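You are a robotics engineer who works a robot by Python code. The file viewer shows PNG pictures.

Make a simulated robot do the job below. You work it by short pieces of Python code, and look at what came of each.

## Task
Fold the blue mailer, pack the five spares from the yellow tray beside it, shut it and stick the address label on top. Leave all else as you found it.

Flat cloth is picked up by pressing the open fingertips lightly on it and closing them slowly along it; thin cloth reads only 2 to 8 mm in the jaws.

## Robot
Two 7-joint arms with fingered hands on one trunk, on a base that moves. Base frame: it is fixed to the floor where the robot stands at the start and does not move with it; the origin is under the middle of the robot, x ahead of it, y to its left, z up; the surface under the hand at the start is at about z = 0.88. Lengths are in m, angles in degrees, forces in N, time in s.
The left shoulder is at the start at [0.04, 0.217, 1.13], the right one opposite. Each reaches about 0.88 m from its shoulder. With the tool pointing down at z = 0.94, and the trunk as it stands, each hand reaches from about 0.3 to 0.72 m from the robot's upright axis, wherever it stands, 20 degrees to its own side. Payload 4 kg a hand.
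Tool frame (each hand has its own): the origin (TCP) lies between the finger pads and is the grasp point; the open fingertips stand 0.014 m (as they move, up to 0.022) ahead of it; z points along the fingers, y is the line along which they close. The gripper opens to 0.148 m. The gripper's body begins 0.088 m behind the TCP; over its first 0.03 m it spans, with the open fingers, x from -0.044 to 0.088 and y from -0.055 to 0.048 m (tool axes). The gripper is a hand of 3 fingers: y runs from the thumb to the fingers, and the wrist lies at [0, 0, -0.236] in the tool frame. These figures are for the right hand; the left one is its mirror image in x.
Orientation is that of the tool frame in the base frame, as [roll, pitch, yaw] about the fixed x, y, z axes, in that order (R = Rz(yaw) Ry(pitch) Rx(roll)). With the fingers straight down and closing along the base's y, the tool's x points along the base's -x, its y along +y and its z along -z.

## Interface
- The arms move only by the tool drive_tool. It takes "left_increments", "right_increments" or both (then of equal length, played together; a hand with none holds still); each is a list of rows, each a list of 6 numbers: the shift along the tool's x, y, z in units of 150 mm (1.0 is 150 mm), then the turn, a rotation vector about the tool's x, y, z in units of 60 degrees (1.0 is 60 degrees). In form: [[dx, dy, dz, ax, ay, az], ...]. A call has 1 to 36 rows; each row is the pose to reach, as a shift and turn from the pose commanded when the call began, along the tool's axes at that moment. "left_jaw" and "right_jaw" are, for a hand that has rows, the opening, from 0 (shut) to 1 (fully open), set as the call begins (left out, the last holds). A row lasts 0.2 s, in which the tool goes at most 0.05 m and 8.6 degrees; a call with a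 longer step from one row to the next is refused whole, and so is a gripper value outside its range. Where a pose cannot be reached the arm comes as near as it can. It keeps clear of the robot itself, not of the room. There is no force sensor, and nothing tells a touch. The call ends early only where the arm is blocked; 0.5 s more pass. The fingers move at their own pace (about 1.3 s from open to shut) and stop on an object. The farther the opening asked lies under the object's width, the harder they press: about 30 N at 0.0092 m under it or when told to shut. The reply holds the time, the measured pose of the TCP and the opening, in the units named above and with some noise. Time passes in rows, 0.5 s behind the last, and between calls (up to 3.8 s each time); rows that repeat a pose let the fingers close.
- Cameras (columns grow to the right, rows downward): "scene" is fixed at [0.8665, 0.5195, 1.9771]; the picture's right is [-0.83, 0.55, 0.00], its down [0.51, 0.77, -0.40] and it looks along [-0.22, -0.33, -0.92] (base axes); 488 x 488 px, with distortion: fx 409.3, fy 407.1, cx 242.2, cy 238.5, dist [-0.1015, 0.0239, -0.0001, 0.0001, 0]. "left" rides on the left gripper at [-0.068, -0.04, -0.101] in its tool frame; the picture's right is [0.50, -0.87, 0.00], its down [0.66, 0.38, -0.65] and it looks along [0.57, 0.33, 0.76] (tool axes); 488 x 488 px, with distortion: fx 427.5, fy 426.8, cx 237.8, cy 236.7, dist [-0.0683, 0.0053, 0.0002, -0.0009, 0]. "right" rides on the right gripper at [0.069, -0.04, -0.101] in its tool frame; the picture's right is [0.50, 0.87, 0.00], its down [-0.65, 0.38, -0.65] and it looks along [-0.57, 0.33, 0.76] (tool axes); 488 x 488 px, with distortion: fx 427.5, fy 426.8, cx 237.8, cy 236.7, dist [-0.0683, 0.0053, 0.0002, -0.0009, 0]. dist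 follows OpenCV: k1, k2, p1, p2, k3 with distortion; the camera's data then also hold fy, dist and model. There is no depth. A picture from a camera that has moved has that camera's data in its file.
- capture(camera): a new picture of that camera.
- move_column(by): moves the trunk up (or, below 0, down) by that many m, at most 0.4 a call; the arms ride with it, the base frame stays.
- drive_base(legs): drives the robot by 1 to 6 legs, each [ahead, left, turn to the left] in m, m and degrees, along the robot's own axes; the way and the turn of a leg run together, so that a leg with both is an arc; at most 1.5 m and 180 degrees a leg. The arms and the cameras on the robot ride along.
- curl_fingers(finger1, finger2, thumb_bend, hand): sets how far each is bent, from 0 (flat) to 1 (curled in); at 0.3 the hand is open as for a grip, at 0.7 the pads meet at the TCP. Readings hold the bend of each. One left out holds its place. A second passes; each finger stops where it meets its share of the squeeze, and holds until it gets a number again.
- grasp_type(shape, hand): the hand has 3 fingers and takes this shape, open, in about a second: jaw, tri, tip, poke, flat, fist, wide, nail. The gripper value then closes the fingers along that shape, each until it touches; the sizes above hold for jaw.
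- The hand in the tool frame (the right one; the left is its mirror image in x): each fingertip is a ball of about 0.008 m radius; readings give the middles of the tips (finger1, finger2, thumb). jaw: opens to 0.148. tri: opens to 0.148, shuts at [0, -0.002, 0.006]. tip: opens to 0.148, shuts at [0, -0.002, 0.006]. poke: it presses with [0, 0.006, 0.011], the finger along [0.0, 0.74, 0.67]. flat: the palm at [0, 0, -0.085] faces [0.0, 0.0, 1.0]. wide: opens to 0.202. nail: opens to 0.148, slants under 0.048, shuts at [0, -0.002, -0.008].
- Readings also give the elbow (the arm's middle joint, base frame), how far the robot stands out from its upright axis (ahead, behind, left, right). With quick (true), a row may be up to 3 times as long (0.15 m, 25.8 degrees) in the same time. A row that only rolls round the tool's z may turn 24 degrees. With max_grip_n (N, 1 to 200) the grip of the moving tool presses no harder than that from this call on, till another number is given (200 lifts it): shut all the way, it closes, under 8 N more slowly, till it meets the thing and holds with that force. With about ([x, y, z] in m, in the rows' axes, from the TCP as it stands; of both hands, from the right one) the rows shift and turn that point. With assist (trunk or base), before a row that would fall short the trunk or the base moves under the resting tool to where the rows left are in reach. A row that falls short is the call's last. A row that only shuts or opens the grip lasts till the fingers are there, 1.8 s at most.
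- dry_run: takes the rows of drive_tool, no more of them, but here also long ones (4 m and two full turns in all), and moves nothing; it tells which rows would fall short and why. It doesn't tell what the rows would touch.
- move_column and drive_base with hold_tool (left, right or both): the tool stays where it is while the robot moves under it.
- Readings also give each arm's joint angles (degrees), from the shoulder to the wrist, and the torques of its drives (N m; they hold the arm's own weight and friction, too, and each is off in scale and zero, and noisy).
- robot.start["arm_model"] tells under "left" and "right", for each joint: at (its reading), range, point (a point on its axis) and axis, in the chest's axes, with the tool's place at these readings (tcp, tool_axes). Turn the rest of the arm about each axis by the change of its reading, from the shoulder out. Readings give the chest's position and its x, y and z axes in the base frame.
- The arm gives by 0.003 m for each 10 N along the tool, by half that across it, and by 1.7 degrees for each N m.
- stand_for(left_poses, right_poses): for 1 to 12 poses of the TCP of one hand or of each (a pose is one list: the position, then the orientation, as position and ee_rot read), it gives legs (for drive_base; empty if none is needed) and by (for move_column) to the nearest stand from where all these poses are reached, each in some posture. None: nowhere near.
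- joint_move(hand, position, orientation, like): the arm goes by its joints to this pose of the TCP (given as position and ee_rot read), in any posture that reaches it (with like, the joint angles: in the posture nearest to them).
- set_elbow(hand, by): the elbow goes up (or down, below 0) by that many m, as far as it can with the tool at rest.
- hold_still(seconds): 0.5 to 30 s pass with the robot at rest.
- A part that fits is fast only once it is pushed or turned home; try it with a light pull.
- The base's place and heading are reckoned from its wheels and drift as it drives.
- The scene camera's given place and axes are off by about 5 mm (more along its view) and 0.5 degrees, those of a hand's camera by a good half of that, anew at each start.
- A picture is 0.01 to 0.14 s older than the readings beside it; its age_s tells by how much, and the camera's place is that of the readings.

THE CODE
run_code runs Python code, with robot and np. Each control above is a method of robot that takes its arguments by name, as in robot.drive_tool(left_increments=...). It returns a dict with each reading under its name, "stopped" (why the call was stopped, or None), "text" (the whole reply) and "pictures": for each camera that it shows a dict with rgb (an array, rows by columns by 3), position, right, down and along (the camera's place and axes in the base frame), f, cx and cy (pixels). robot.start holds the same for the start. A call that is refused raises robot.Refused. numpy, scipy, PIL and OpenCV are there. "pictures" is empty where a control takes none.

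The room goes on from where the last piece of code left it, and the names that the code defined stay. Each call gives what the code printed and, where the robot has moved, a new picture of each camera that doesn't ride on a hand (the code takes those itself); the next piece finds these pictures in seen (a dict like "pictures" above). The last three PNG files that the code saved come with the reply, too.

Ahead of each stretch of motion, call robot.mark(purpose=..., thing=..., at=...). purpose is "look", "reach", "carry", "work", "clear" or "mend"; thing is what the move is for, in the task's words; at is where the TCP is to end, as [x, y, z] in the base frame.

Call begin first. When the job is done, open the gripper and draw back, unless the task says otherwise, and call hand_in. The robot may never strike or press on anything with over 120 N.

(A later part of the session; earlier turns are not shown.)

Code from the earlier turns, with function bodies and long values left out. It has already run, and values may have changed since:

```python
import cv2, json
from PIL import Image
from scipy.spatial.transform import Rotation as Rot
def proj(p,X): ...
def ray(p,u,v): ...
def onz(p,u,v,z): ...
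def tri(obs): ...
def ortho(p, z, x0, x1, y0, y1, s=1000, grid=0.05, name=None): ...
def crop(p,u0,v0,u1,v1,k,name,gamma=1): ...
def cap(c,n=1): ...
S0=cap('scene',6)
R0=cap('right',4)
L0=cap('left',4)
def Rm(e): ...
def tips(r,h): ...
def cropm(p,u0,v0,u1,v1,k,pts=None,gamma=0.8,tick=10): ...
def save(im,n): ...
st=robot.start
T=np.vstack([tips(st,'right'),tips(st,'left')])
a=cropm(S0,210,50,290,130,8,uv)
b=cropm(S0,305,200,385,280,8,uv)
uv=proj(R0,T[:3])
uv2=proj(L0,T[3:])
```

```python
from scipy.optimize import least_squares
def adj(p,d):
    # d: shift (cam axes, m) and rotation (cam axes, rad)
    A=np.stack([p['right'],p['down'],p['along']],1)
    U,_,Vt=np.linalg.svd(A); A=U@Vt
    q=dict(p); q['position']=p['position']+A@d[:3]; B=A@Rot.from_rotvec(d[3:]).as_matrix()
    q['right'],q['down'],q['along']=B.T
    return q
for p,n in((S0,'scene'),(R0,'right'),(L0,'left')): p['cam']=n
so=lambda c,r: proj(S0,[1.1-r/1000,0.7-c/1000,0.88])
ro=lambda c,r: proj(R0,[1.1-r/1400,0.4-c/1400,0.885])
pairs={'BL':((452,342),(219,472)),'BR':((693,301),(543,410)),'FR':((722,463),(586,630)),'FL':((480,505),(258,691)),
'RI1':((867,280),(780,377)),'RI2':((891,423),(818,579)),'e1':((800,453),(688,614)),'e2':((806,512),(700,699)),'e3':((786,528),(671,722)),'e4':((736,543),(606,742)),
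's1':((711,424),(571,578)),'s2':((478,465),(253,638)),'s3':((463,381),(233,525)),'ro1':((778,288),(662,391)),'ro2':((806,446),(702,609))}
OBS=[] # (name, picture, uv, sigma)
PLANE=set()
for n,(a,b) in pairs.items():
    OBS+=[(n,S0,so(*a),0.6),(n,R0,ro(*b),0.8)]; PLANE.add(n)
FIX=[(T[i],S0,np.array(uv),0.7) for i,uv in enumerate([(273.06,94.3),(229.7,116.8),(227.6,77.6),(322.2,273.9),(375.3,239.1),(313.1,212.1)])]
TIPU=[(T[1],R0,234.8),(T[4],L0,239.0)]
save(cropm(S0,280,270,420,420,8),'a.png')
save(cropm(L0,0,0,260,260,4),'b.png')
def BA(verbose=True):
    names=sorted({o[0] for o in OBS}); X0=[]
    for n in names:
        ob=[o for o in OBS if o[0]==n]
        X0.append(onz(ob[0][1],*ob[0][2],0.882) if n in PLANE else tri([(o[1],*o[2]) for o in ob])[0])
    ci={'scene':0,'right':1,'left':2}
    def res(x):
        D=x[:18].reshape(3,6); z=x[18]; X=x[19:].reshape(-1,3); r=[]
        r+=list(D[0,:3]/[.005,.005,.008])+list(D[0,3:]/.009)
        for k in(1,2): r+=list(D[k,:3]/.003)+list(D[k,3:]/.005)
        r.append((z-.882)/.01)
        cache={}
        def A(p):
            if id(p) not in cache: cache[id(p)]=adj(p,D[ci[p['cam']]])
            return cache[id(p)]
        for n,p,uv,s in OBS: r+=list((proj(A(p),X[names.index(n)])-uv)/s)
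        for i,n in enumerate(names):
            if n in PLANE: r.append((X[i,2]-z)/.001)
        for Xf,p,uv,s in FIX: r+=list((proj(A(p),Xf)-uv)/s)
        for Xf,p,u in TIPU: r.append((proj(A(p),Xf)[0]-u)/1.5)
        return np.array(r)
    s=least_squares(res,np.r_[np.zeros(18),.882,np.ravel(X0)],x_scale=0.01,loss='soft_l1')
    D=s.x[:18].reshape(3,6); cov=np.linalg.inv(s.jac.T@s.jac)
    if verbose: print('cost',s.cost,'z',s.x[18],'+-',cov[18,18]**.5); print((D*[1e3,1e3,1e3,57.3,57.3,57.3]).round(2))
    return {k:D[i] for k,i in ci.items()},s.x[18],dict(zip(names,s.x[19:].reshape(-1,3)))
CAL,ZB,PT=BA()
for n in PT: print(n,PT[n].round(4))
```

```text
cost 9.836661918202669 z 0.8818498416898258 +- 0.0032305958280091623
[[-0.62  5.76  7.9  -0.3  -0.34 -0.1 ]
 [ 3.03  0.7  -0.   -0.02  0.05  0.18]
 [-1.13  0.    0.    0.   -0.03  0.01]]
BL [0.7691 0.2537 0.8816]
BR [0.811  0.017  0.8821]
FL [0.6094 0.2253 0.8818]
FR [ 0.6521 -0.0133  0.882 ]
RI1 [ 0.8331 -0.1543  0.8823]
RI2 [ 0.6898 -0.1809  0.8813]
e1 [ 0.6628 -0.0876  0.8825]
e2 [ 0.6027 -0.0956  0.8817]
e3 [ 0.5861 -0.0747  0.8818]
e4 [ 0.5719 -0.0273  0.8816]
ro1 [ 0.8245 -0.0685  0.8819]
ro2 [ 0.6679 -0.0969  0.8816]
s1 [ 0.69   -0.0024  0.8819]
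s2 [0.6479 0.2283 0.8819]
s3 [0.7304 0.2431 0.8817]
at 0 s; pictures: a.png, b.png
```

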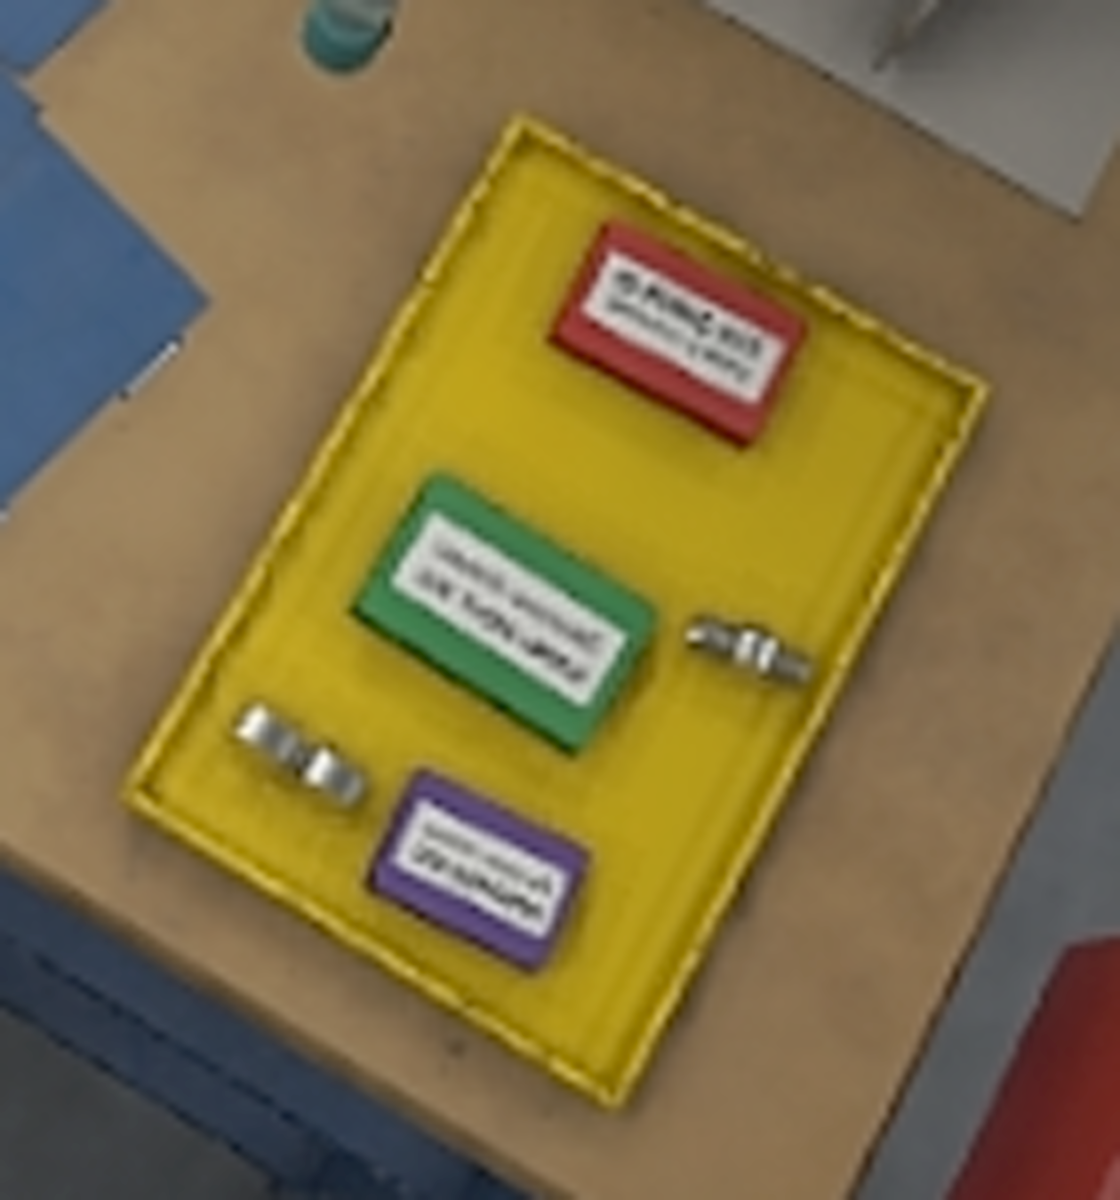

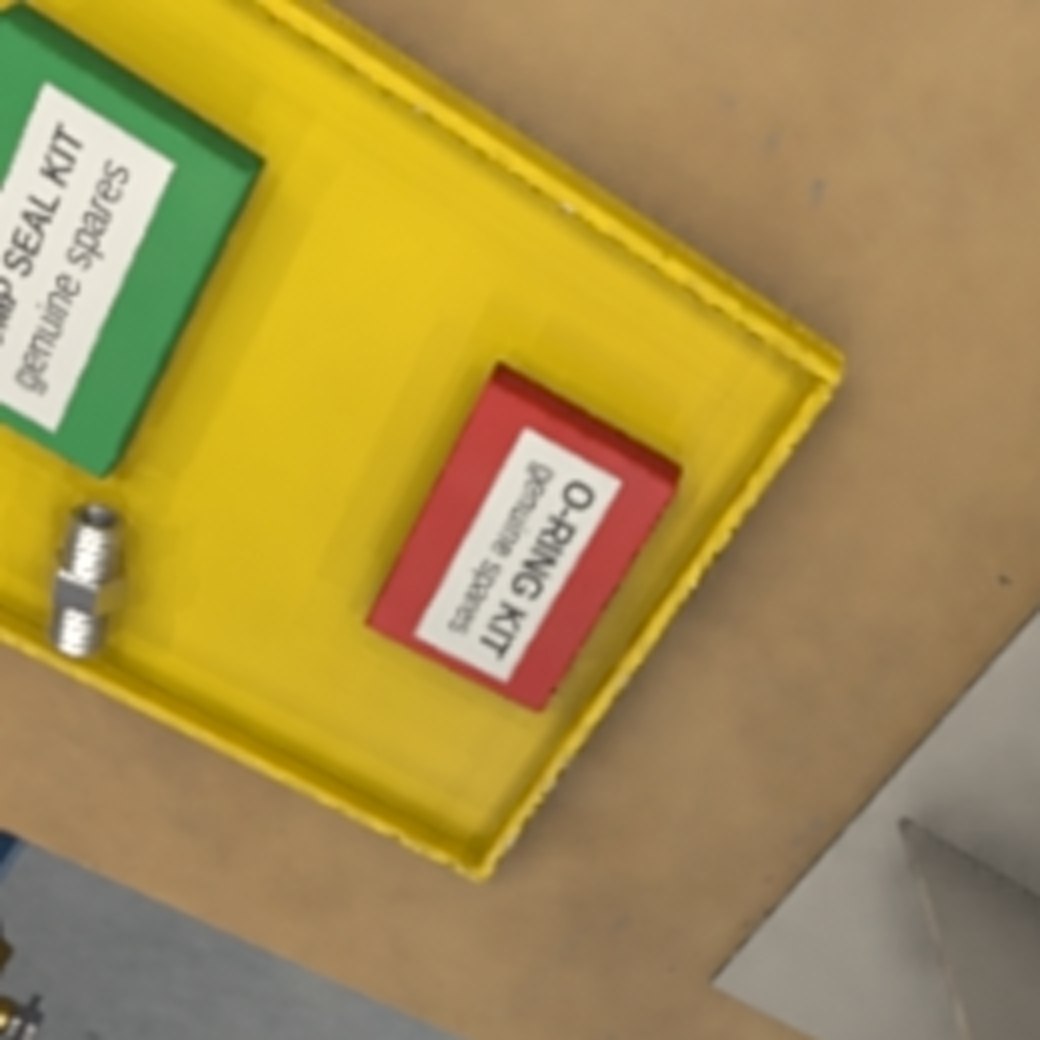

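```python
def cp(u0,v0,k): return lambda c,r: np.array([u0+(c+.5)/k-.5,v0+(r+.5)/k-.5])
sc=cp(280,270,8); lc=cp(0,0,4)
for n,a,b in [('r1',(610,248),(621,481)),('r2',(782,338),(506,682)),('r3',(753,410),(413,635)),('r4',(581,315),(524,428)),
 ('g1',(391,582),(46,82)),('g2',(430,510),(175,163)),('g3',(627,628),(55,431)),('t1',(518,116),(840,380)),('t2',(990,383),(482,880)),('k1',(1081,219),(713,984)),('k2',(877,70),(903,818))]:
    OBS+=[(n,S0,sc(*a),0.5),(n,L0,lc(*b),0.7)]
PLANE.add('k1')
CAL,ZB,PT=BA()
for n in PT: print(n,PT[n].round(4))
C=lambda p: adj(p,CAL[p['cam']])
S=C(S0);R=C(R0);L=C(L0)
c4=cp(280,0,4)
print('gusset top',tri([(S,*c4(588,935)),(L,568/2,785/2)]))
for z in(1.0,1.05,1.1,1.15): print('rack top',z,onz(S,*c4(735,1002),z).round(3),onz(S,*c4(97,652),z).round(3),onz(L,975/2,665/2,z).round(3),onz(L,540/2,902/2,z).round(3))
print('rack foot',onz(L,677/2,547/2,.883),onz(L,975/2,312/2,.883))
for z in(.85,.9,.95): print('pedestal',z,[onz(S,*c4(*q),z).round(3)[:2] for q in[(120,370),(135,325),(300,585),(390,595),(710,370)]])
for z in(1.2,1.25):print('chest',z,[onz(S,*c4(*q),z).round(3)[:2] for q in[(270,90),(535,335),(720,240)]])
for z in(.9,.95,1.0):print('chest bottom',z,[onz(S,*c4(*q),z).round(3)[:2] for q in[(217,295),(445,532)]])
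print('table',[onz(S,u/2,v/2,.88).round(3) for u,v in[(174,501),(403,225),(756,872),(925,503)]])
b4=cp(70,130,4); r3=cp(280,100,3)
print('label',tri([(S,*b4(748,185)),(R,*r3(328,497))]),tri([(S,*b4(825,74)),(R,*r3(499,89))]))
print('disp',tri([(S,*b4(705,200)),(R,*r3(222,553))]),onz(R,*r3(174,388),.88),onz(R,*r3(270,72),.88),onz(S,*b4(836,318),.88))
```

```text
cost 13.240674936074498 z 0.8817567463771832 +- 0.003105420389857343
[[ 0.05  3.36  5.37 -0.45 -0.42  0.06]
 [ 3.3   1.06 -0.13 -0.03 -0.04  0.26]
 [-1.55  2.04 -1.67 -0.23  0.18  0.02]]
BL [0.7708 0.2538 0.8815]
BR [0.8123 0.0166 0.8821]
FL [0.6108 0.2258 0.8817]
FR [ 0.6531 -0.0133  0.8819]
RI1 [ 0.8342 -0.1549  0.8823]
RI2 [ 0.6906 -0.1813  0.8812]
e1 [ 0.6637 -0.0877  0.8824]
e2 [ 0.6034 -0.0956  0.8816]
e3 [ 0.5869 -0.0747  0.8817]
e4 [ 0.5728 -0.0271  0.8815]
g1 [0.6008 0.5076 0.9024]
g2 [0.5757 0.4964 0.9032]
g3 [0.5479 0.562  0.9047]
k1 [0.3207 0.5444 0.8817]
k2 [0.345  0.4629 0.8812]
r1 [0.4723 0.4606 0.9027]
r2 [0.4439 0.5172 0.9034]
r3 [0.4648 0.5305 0.8994]
r4 [0.4929 0.473  0.8995]
ro1 [ 0.8257 -0.0691  0.8819]
ro2 [ 0.6687 -0.0971  0.8815]
s1 [ 0.6911 -0.0025  0.8818]
s2 [0.6493 0.2286 0.8818]
s3 [0.732  0.2433 0.8816]
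t1 [0.4658 0.4065 0.8969]
t2 [0.3934 0.5692 0.8951]
gusset top (array([0.28993089, 0.43808005, 1.08669881]), [array([ 0.1, -0.8]), array([-2.1, -1. ])])
rack top 1.0 [0.185 0.522 1.   ] [0.375 0.077 1.   ] [0.139 0.263 1.   ] [-0.007  0.594  1.   ]
rack top 1.05 [0.22  0.522 1.05 ] [0.401 0.1   1.05 ] [0.224 0.272 1.05 ] [0.106 0.54  1.05 ]
rack top 1.1 [0.256 0.522 1.1  ] [0.426 0.123 1.1  ] [0.309 0.281 1.1  ] [0.219 0.486 1.1  ]
rack top 1.15 [0.291 0.522 1.15 ] [0.451 0.146 1.15 ] [0.394 0.29  1.15 ] [0.331 0.432 1.15 ]
rack foot [0.17923999 0.3937111  0.883     ] [0.264837 0.194443 0.883   ]
pedestal 0.85 [array([ 0.1 , -0.22]), array([ 0.056, -0.255]), array([0.117, 0.048]), array([0.06 , 0.097]), array([-0.362,  0.069])]
pedestal 0.9 [array([ 0.134, -0.187]), array([ 0.092, -0.221]), array([0.15 , 0.069]), array([0.096, 0.116]), array([-0.308,  0.09 ])]
pedestal 0.95 [array([ 0.169, -0.154]), array([ 0.128, -0.186]), array([0.184, 0.09 ]), array([0.132, 0.135]), array([-0.253,  0.11 ])]
chest 1.2 [array([ 0.095, -0.136]), array([0.099, 0.129]), array([-0.071,  0.134])]
chest 1.25 [array([ 0.145, -0.093]), array([0.148, 0.154]), array([-0.01 ,  0.159])]
chest bottom 0.9 [array([ 0.009, -0.21 ]), array([0.015, 0.094])]
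chest bottom 0.95 [array([ 0.049, -0.176]), array([0.055, 0.114])]
chest bottom 1.0 [array([ 0.089, -0.142]), array([0.095, 0.134])]
table [array([ 1.017, -0.085,  0.88 ]), array([ 0.479, -0.33 ,  0.88 ]), array([0.634, 0.761, 0.88 ]), array([0.106, 0.524, 0.88 ])]
label (array([0.49427782, 0.01707154, 0.95452482]), [array([-0.2, -0. ]), array([ 0.7, -0.2])]) (array([ 0.39097447, -0.03169869,  0.95384548]), [array([-0.1,  0. ]), array([ 0.5, -0.2])])
disp (array([0.52614092, 0.00904035, 0.9518245 ]), [array([-0.2, -0. ]), array([ 0.6, -0.2])]) [0.52812356 0.00979839 0.88      ] [ 0.43072421 -0.03516261  0.88      ] [0.47708868 0.11285425 0.88      ]
at 0 s; pictures: none, as the robot has not moved
```

```python
AM=robot.start['arm_model']
def rv(v): return Rot.from_rotvec(v).as_matrix()
def chestT(r):
    return np.array(r['chest position']),np.array(r['chest axes']).T
def rod(a,t):
    K=np.array([[0,-a[2],a[1]],[a[2],0,-a[0]],[-a[1],a[0],0]]); return np.eye(3)+np.sin(t)*K+(1-np.cos(t))*K@K
MD={}
for h in AM:
    m=AM[h]; ax=np.array(m['axis']); ax/=np.linalg.norm(ax,axis=1)[:,None]
    U,_,Vt=np.linalg.svd(np.array(m['tool_axes']).T)
    MD[h]=dict(at=np.array(m['at']),ax=ax,pt=np.array(m['point']),tcp=np.array(m['tcp']),R=U@Vt,rng=np.array(m['range']))
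def fk(h,q,ch):
    m=MD[h]; Rr=ch[1].copy(); t=ch[0].copy(); P_=[];A_=[]
    for i in range(7):
        P_.append(Rr@m['pt'][i]+t); A_.append(Rr@m['ax'][i])
        Ri=rod(m['ax'][i],np.radians(q[i]-m['at'][i]))
        t=t+Rr@(m['pt'][i]-Ri@m['pt'][i]); Rr=Rr@Ri
    return Rr@m['tcp']+t,Rr@m['R'],np.array(P_),np.array(A_)
def ik(h,p,Rt,q0,ch,it=60,mar=4):
    q=np.array(q0,float); lo=MD[h]['rng'][:,0]+mar; hi=MD[h]['rng'][:,1]-mar; lo[3]=10
    for k in range(it):
        x,Rc,P_,A_=fk(h,q,ch)
        e=np.r_[p-x,0.25*Rot.from_matrix(Rt@Rc.T).as_rotvec()]
        if np.linalg.norm(e)<1e-4: break
        J=np.vstack([np.cross(A_,x-P_).T,0.25*A_.T])
        for _ in range(3):
            dq=J.T@np.linalg.solve(J@J.T+1e-4*np.eye(6),e); dq=np.degrees(dq); dq*=min(1,10/np.abs(dq).max())
            bad=((q<=lo+1e-6)&(dq<0))|((q>=hi-1e-6)&(dq>0))
            if not bad.any(): break
            J[:,bad]=0
        q=np.clip(q+dq,lo,hi)
    return q,np.linalg.norm(e),P_
ch0=chestT(st)
for h in('left','right'):
    x,Rc,P_,A_=fk(h,st[h+'_joint angles'],ch0); print(x,P_.round(3))
d=robot.dry_run(right_increments=[[-1.5,0.5,1.0,0,0,-0.6]])
print({k:v for k,v in d.items() if k!='pictures'})
print([m for m in dir(robot) if not m.startswith('_')])
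```

```text
[0.51029265 0.34751877 1.16395976] [[0.04  0.147 1.13 ]
 [0.04  0.217 1.13 ]
 [0.098 0.289 1.188]
 [0.256 0.439 1.325]
 [0.343 0.427 1.359]
 [0.509 0.347 1.4  ]
 [0.51  0.347 1.345]]
[ 0.41785263 -0.16134414  1.08768201] [[ 0.04  -0.146  1.13 ]
 [ 0.04  -0.216  1.13 ]
 [ 0.123 -0.282  1.157]
 [ 0.332 -0.412  1.233]
 [ 0.377 -0.338  1.27 ]
 [ 0.417 -0.162  1.323]
 [ 0.417 -0.162  1.268]]
{'stopped': None, 'text': 'every row is in reach\nright fingertips at the last pose, as now bent (base frame): [[0.565, -0.095, 0.93], [0.679, -0.011, 0.93], [0.694, -0.153, 0.93]]', 'every row is in reach': '', 'right fingertips at the last pose, as now bent (base frame)': [[0.565, -0.095, 0.93], [0.679, -0.011, 0.93], [0.694, -0.153, 0.93]]}
['Refused', 'start']
at 0 s; pictures: scene
```

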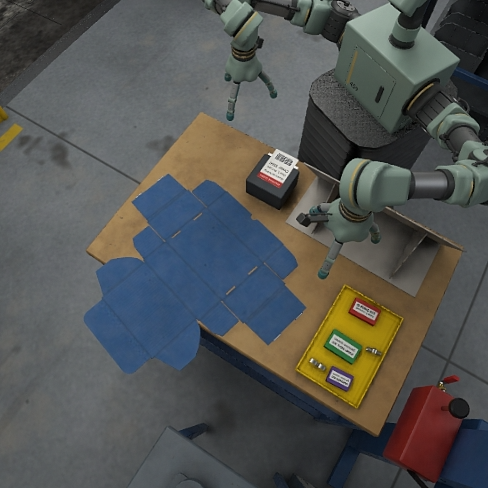

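```python
save(cropm(R0,230,0,488,70,4,gamma=0.6),'a.png')
ortho(S,0.88,-0.1,1.15,-0.55,0.85,s=800,name='b.png')
for u,v in[(560,2),(760,22),(975,48)]: print(onz(R,u/2,v/2,.88))
```

```text
[ 0.39264298 -0.1434424   0.88      ]
[ 0.36394206 -0.08282469  0.88      ]
[ 0.33120541 -0.01353097  0.88      ]
at 0 s; pictures: a.png, b.png
```

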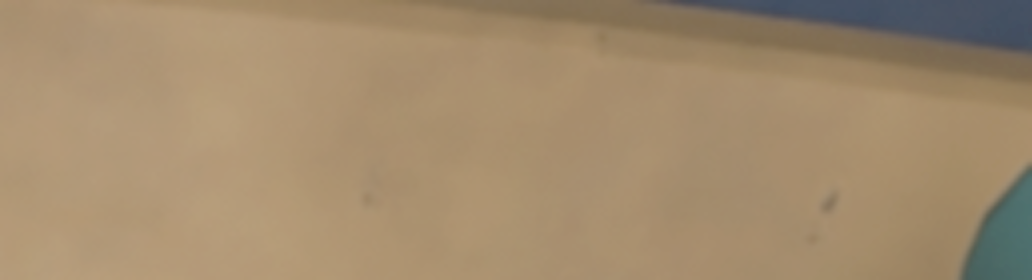

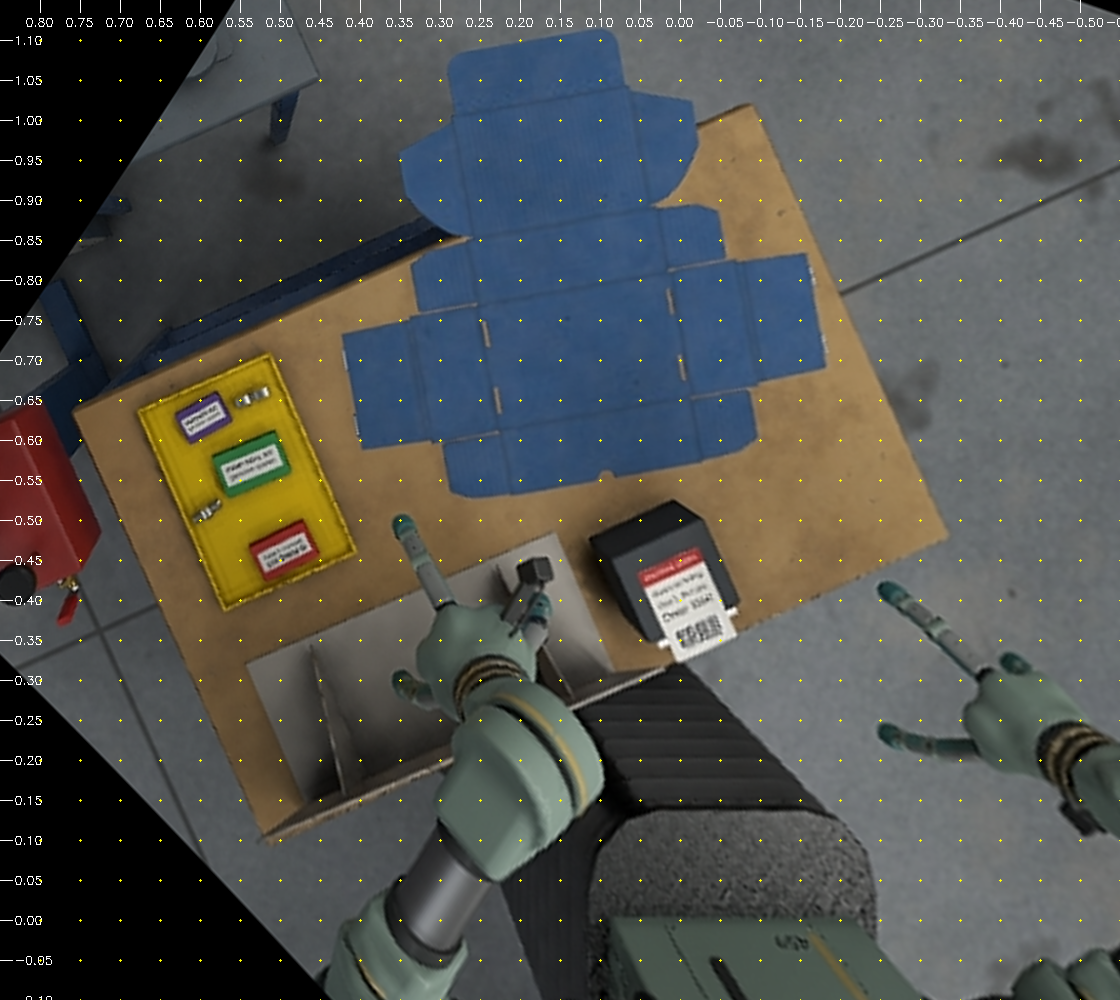

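```python
TH=np.radians(24.4); NH=np.array([np.cos(TH),np.sin(TH),0]); MH=np.array([-np.sin(TH),np.cos(TH),0]); ZH=np.array([0,0,1.])
RT=np.stack([NH,MH,ZH],1)   # table axes in the base frame
def show(r):
    print('t',r['time_s'],'stopped',r['stopped'])
    for h in('left','right'):
        print(h,r[h+'_position'],r[h+'_ee_rot'],'gap',r[h+'_finger_gap'],r[h+'_shape'],r[h+'_bend'],'\n   q',r[h+'_joint angles'],'elbow',r[h+'_elbow'],'\n   tips',r[h+'_fingertips'],'tq',r[h+'_joint torques'])
    print('robot',r['robot x, y, heading'],'chest',r['chest position'])
robot.mark(purpose='reach',thing='blue mailer',at=[0.53,-0.145,1.086])
r=robot.drive_base(legs=[[0.042,-0.187,24.4]]); show(r); print(r['text'][:300]); last=r
```

```text
t 2.2 stopped None
left [0.4071, 0.3519, 1.1597] [180.0, -0.2, -155.7] gap 0.1479 jaw [0.3, 0.3, 0.3] 
   q [134.9, 41.5, -119.6, 72.3, -105.9, 128.1, -110.4] elbow [0.1315, 0.3272, 1.3259] 
   tips [[-0.0702, 0.0403, 0.0057], [0.0711, 0.041, 0.0063], [-0.0004, -0.0821, 0.0063]] tq [14.2, -4.97, 4.41, -2.48, 0.02, 0.15, 0.1]
right [0.5327, -0.15, 1.084] [-179.9, -0.1, -155.6] gap 0.1478 jaw [0.3, 0.3, 0.3] 
   q [108.3, 36.8, -77.6, 109.2, -118.4, 135.3, 116.7] elbow [0.555, -0.4157, 1.2313] 
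   tips [[0.0708, 0.041, 0.006], [-0.0709, 0.0415, 0.0056], [0.0004, -0.082, 0.0059]] tq [12.88, -1.07, 5.6, -1.93, 0.08, -0.06, -0.04]
robot [0.0787, -0.1791, 24.5] chest [0.0854, -0.1751, 1.1292]
time_s: 2.2
left_position: [0.4071, 0.3519, 1.1597]
left_ee_rot: [180.0, -0.2, -155.7]
left_finger_gap: 0.1479
left_shape: jaw
left_bend: [0.3, 0.3, 0.3]
left_fingertips: [[-0.0702, 0.0403, 0.0057], [0.0711, 0.041, 0.0063], [-0.0004, -0.0821, 0.0063]]
left_joint angles: [134.9, 41.5, -119.6, 72.3, -
at 2 s; pictures: scene
```

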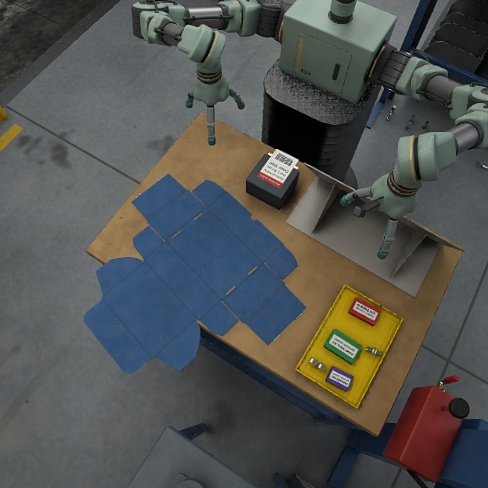

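```python
_cap=cap
def cap(c,n=1):
    p=_cap(c,n); p['cam']=c; return p
def state(n=1):
    rs=[robot.capture(camera='scene') for i in range(n)]
    r=dict(rs[-1])
    for k in r:
        if k.endswith('ee_rot'):
            r[k]=Rot.from_euler('xyz',[q[k] for q in rs],degrees=True).mean().as_euler('xyz',degrees=True)
        elif k.endswith(('position','fingertips','angles','torques','elbow','gap','bend')): r[k]=np.mean([q[k] for q in rs],0)
    return r
S1=cap('scene',5); R1=cap('right',4); L1=cap('left',4); st1=state(3)
T1=np.vstack([tips(st1,'right'),tips(st1,'left')]); uv=proj(C(S1),T1); print(uv.round(1))
save(np.hstack([cropm(S1,175,70,255,150,8,uv),cropm(S1,335,185,415,265,8,uv)]),'a.png')
save(cropm(R1,0,0,488,488,2,proj(C(R1),np.array([PT[k] for k in pairs]))),'b.png')
save(cropm(L1,0,0,488,488,2,proj(C(L1),np.array([PT[k] for k in PT]))),'c.png')
```

```text
Traceback (most recent call last):
  File "code10", line 14, in <module>
    T1=np.vstack([tips(st1,'right'),tips(st1,'left')]); uv=proj(C(S1),T1); print(uv.round(1))
                  ~~~~^^^^^^^^^^^^^
  File "code4", line 4, in tips
    return np.array(r[h+'_position'])+np.array(r[h+'_fingertips'])@Rm(r[h+'_ee_rot']).T
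                    ~^^^^^^^^^^^^^^^
KeyError: 'right_position'
at 2 s; pictures: none, as the robot has not moved
```

```python
print(st1.keys()); st1=last
T1=np.vstack([tips(st1,'right'),tips(st1,'left')]); uv=proj(C(S1),T1); print(uv.round(1))
save(np.hstack([cropm(S1,175,70,255,150,8,uv),cropm(S1,335,185,415,265,8,uv)]),'a.png')
save(cropm(R1,0,0,488,488,2,proj(C(R1),np.array([PT[k] for k in pairs]))),'b.png')
save(cropm(L1,0,0,488,488,2,proj(C(L1),np.array([PT[k] for k in PT]))),'c.png')
```

```text
dict_keys(['stopped', 'text', 'taken', 'pictures'])
[[238.1 104.9]
 [209.6 140.1]
 [187.4 103.7]
 [378.3 251.4]
 [404.2 202.7]
 [342.4 200.6]]
at 2 s; pictures: a.png, b.png, c.png
```

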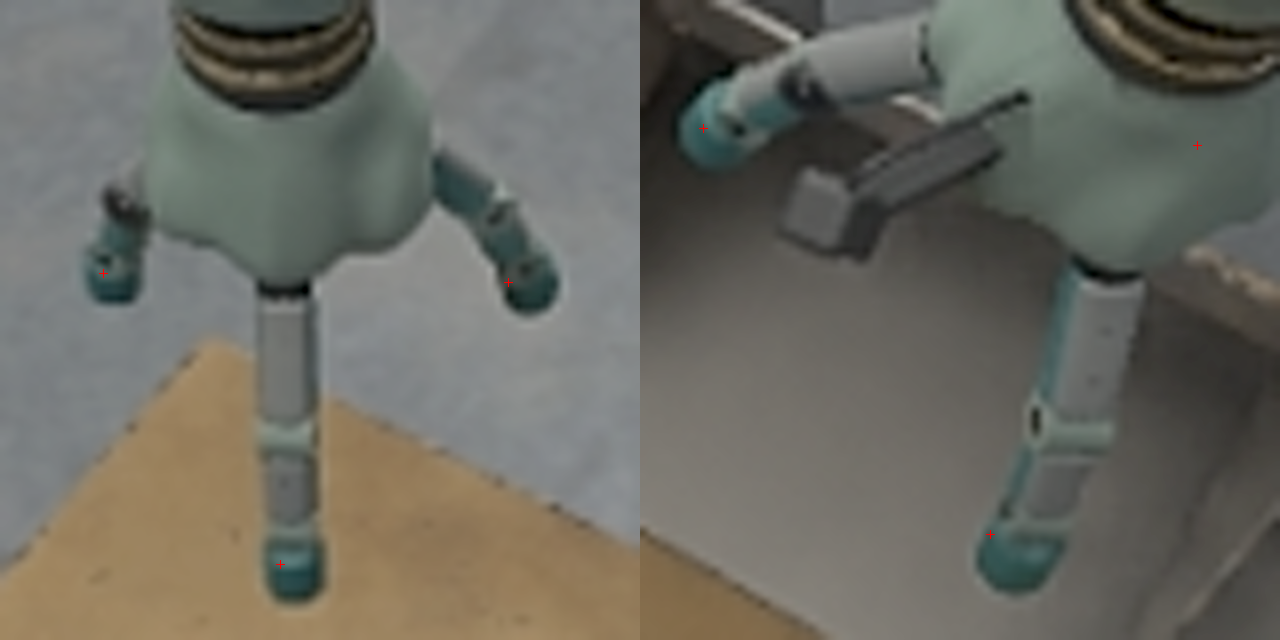

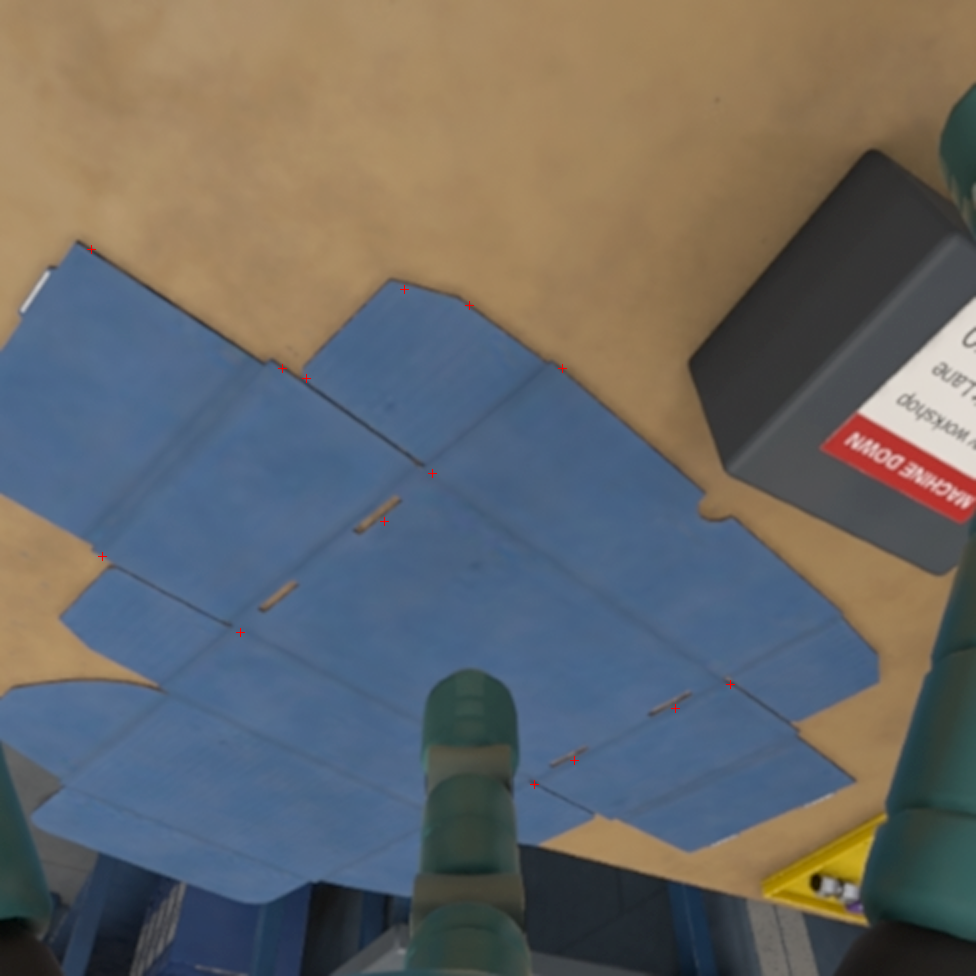

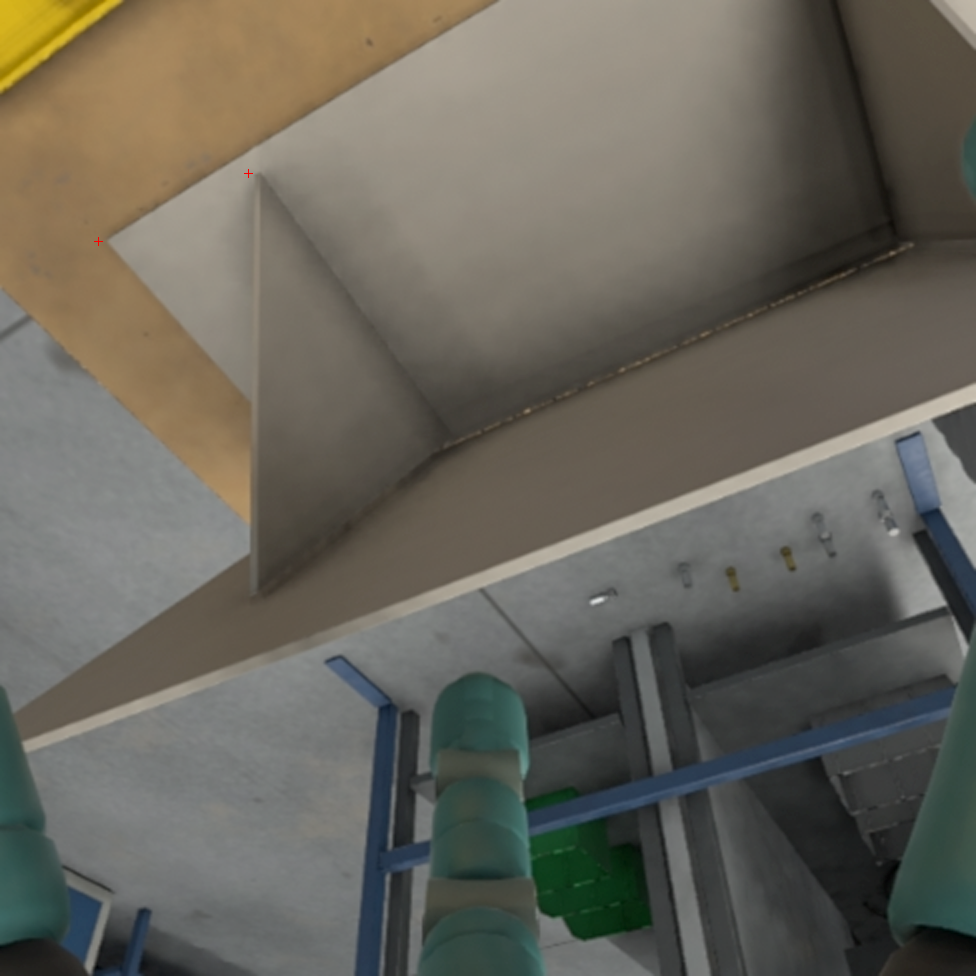

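```python
for p in(S0,R0,L0,S1): p['ep']=0
for p in(R1,L1): p['ep']=1
c2=cp(0,0,2)
for n,q in dict(RI2=(79,242),ro2=(273,360),e2=(391,279),e3=(459,297),e4=(553,362),FR=(425,466),s1=(378,515),BR=(231,627),ro1=(93,550),FL=(724,681),s2=(670,704),s3=(569,757),BL=(529,781)).items():
    OBS.append((n,R1,c2(*q),0.7))
OBS+=[('k1',L1,c2(107,241),.7),('k2',L1,c2(258,174),.7)]
FIX=[f+(0,) for f in FIX]
a=cp(175,70,8); b=cp(335,185,8)
for i,q in[(0,a(529,287)),(1,a(294,573)),(2,a(113,277)),(3,b(1015-640,558)),(5,b(714-640,133))]: FIX.append((T1[i],S1,q,.7,1))
EP=[1]  # current epoch
def se2(d):
    Rz=rv([0,0,d[2]]); return Rz,np.array([d[0],d[1],0.])
def toW(p,E):
    Rz,t=se2(E); q=dict(p); q['position']=Rz@p['position']+t
    for k in('right','down','along'): q[k]=Rz@p[k]
    return q
ZOBS=[(.882,.01)]
def BA(verbose=True):
    names=sorted({o[0] for o in OBS}); X0=[]; ne=EP[0]
    for n in names:
        ob=[o for o in OBS if o[0]==n]
        X0.append(onz(ob[0][1],*ob[0][2],0.882) if n in PLANE else tri([(o[1],*o[2]) for o in ob])[0])
    ci={'scene':0,'right':1,'left':2}; o=19+3*ne
    def res(x):
        D=x[:18].reshape(3,6); z=x[18]; E=np.vstack([x[19:o].reshape(-1,3),np.zeros(3)]); X=x[o:].reshape(-1,3); r=[]
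        r+=list(D[0,:3]/[.005,.005,.008])+list(D[0,3:]/.009)
        for k in(1,2): r+=list(D[k,:3]/.003)+list(D[k,3:]/.005)
        for zz,s in ZOBS: r.append((z-zz)/s)
        r+=list((E[:-1]/[.02,.02,.02]).ravel())
        cache={}
        def A(p):
            if id(p) not in cache: cache[id(p)]=toW(adj(p,D[ci[p['cam']]]),E[p['ep']])
            return cache[id(p)]
        for n,p,uv,s in OBS: r+=list((proj(A(p),X[names.index(n)])-uv)/s)
        for i,n in enumerate(names):
            if n in PLANE: r.append((X[i,2]-z)/.001)
        for Xf,p,uv,s,e in FIX:
            Rz,t=se2(E[e]); r+=list((proj(A(p),Rz@Xf+t)-uv)/s)
        for Xf,p,u in TIPU: r.append((proj(adj(p,D[ci[p['cam']]]),Xf)[0]-u)/1.5)
        return np.array(r)
    s=least_squares(res,np.r_[np.zeros(18),.882,np.zeros(3*ne),np.ravel(X0)],x_scale=0.01,loss='soft_l1')
    D=s.x[:18].reshape(3,6); cov=np.linalg.inv(s.jac.T@s.jac); E=np.vstack([s.x[19:o].reshape(-1,3),np.zeros(3)])
    if verbose: print('cost',s.cost,'z',s.x[18],'+-',cov[18,18]**.5); print((D*[1e3,1e3,1e3,57.3,57.3,57.3]).round(2),(E*[1e3,1e3,57.3]).round(2))
    return {k:D[i] for k,i in ci.items()},s.x[18],dict(zip(names,s.x[o:].reshape(-1,3))),E
CAL,ZB,PT,EE=BA()
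def cap(c,n=1):
    p=_cap(c,n); p['cam']=c; p['ep']=0 if c=='scene' else EP[0]; return p
def C(p): return toW(adj(p,CAL[p['cam']]),EE[p['ep']])
for n in PT: print(n,PT[n].round(4))
vv=(PT['BL']-PT['BR']+PT['FL']-PT['FR']); ang=np.degrees(np.arctan2(-vv[0],vv[1])); cen=np.mean([PT[k] for k in('BL','BR','FL','FR')],0); print(ang,cen)
def orthoF(p,org,Rf,u0,u1,v0,v1,s=2000,grid=0.02,lab=0.04):
    # plane through org, spanned by Rf[:,0] (up in picture) and Rf[:,1] (left)
    us=u1-np.arange(int((u1-u0)*s))/s; vs=v1-np.arange(int((v1-v0)*s))/s
    X=org+us[:,None,None]*Rf[:,0]+vs[None,:,None]*Rf[:,1]
    uv=proj(p,X).astype(np.float32); d=X-p['position']; uv[(d@p['along'])<0.6*np.linalg.norm(d,axis=-1)]=-10
    im=cv2.remap(p['rgb'],uv[...,0],uv[...,1],cv2.INTER_CUBIC); im=(255*(im/255.)**.8).astype(np.uint8)
    for u in np.arange(np.ceil(u0/grid),u1/grid)*grid:
        r=int(round((u1-u)*s))
        if abs(u/lab-round(u/lab))<1e-3: cv2.putText(im,f'{u*1000:.0f}',(2,r+4),0,0.4,(255,255,255),1)
        for v in np.arange(np.ceil(v0/grid),v1/grid)*grid: cv2.circle(im,(int(round((v1-v)*s)),r),1,(255,255,0),-1)
    for v in np.arange(np.ceil(v0/lab),v1/lab)*lab: cv2.putText(im,f'{v*1000:.0f}',(int(round((v1-v)*s))-12,12),0,0.4,(255,255,255),1)
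    return im
RB=rv([0,0,np.radians(ang)])
save(orthoF(C(S1),cen,RB,-.2,.42,-.32,.32),'a.png')
save(orthoF(C(R1),cen,RB,-.2,.42,-.32,.32),'b.png')
```

```text
cost 20.677723639407883 z 0.8806515560757079 +- 0.0029552439405457005
[[-0.91  3.35  6.37 -0.47 -0.37 -0.01]
 [ 3.26  1.04  0.3   0.04 -0.04  0.21]
 [-1.73  1.21 -1.21 -0.31  0.33  0.18]] [[ 0.96 -5.8   0.04]
 [ 0.    0.    0.  ]]
BL [0.7712 0.2484 0.8803]
BR [0.8135 0.011  0.8809]
FL [0.6119 0.2205 0.8806]
FR [ 0.6536 -0.0185  0.8809]
RI1 [ 0.8355 -0.1599  0.8812]
RI2 [ 0.6922 -0.1862  0.8802]
e1 [ 0.6649 -0.0929  0.8813]
e2 [ 0.6051 -0.1017  0.8804]
e3 [ 0.5881 -0.08    0.8806]
e4 [ 0.5742 -0.0321  0.8805]
g1 [0.6007 0.5019 0.8997]
g2 [0.5756 0.4907 0.9005]
g3 [0.5476 0.5564 0.9021]
k1 [0.32   0.5384 0.8806]
k2 [0.3435 0.4573 0.8788]
r1 [0.4718 0.4548 0.9003]
r2 [0.4433 0.5114 0.9012]
r3 [0.4643 0.5247 0.8971]
r4 [0.4924 0.4672 0.8969]
ro1 [ 0.8266 -0.0741  0.8807]
ro2 [ 0.6696 -0.1023  0.8805]
s1 [ 0.6916 -0.0074  0.8808]
s2 [0.6499 0.2231 0.8806]
s3 [0.7325 0.2379 0.8804]
t1 [0.4651 0.4005 0.8942]
t2 [0.3928 0.5634 0.8931]
9.99229925469294 [0.71255794 0.11537186 0.88066499]
at 2 s; pictures: a.png, b.png
```

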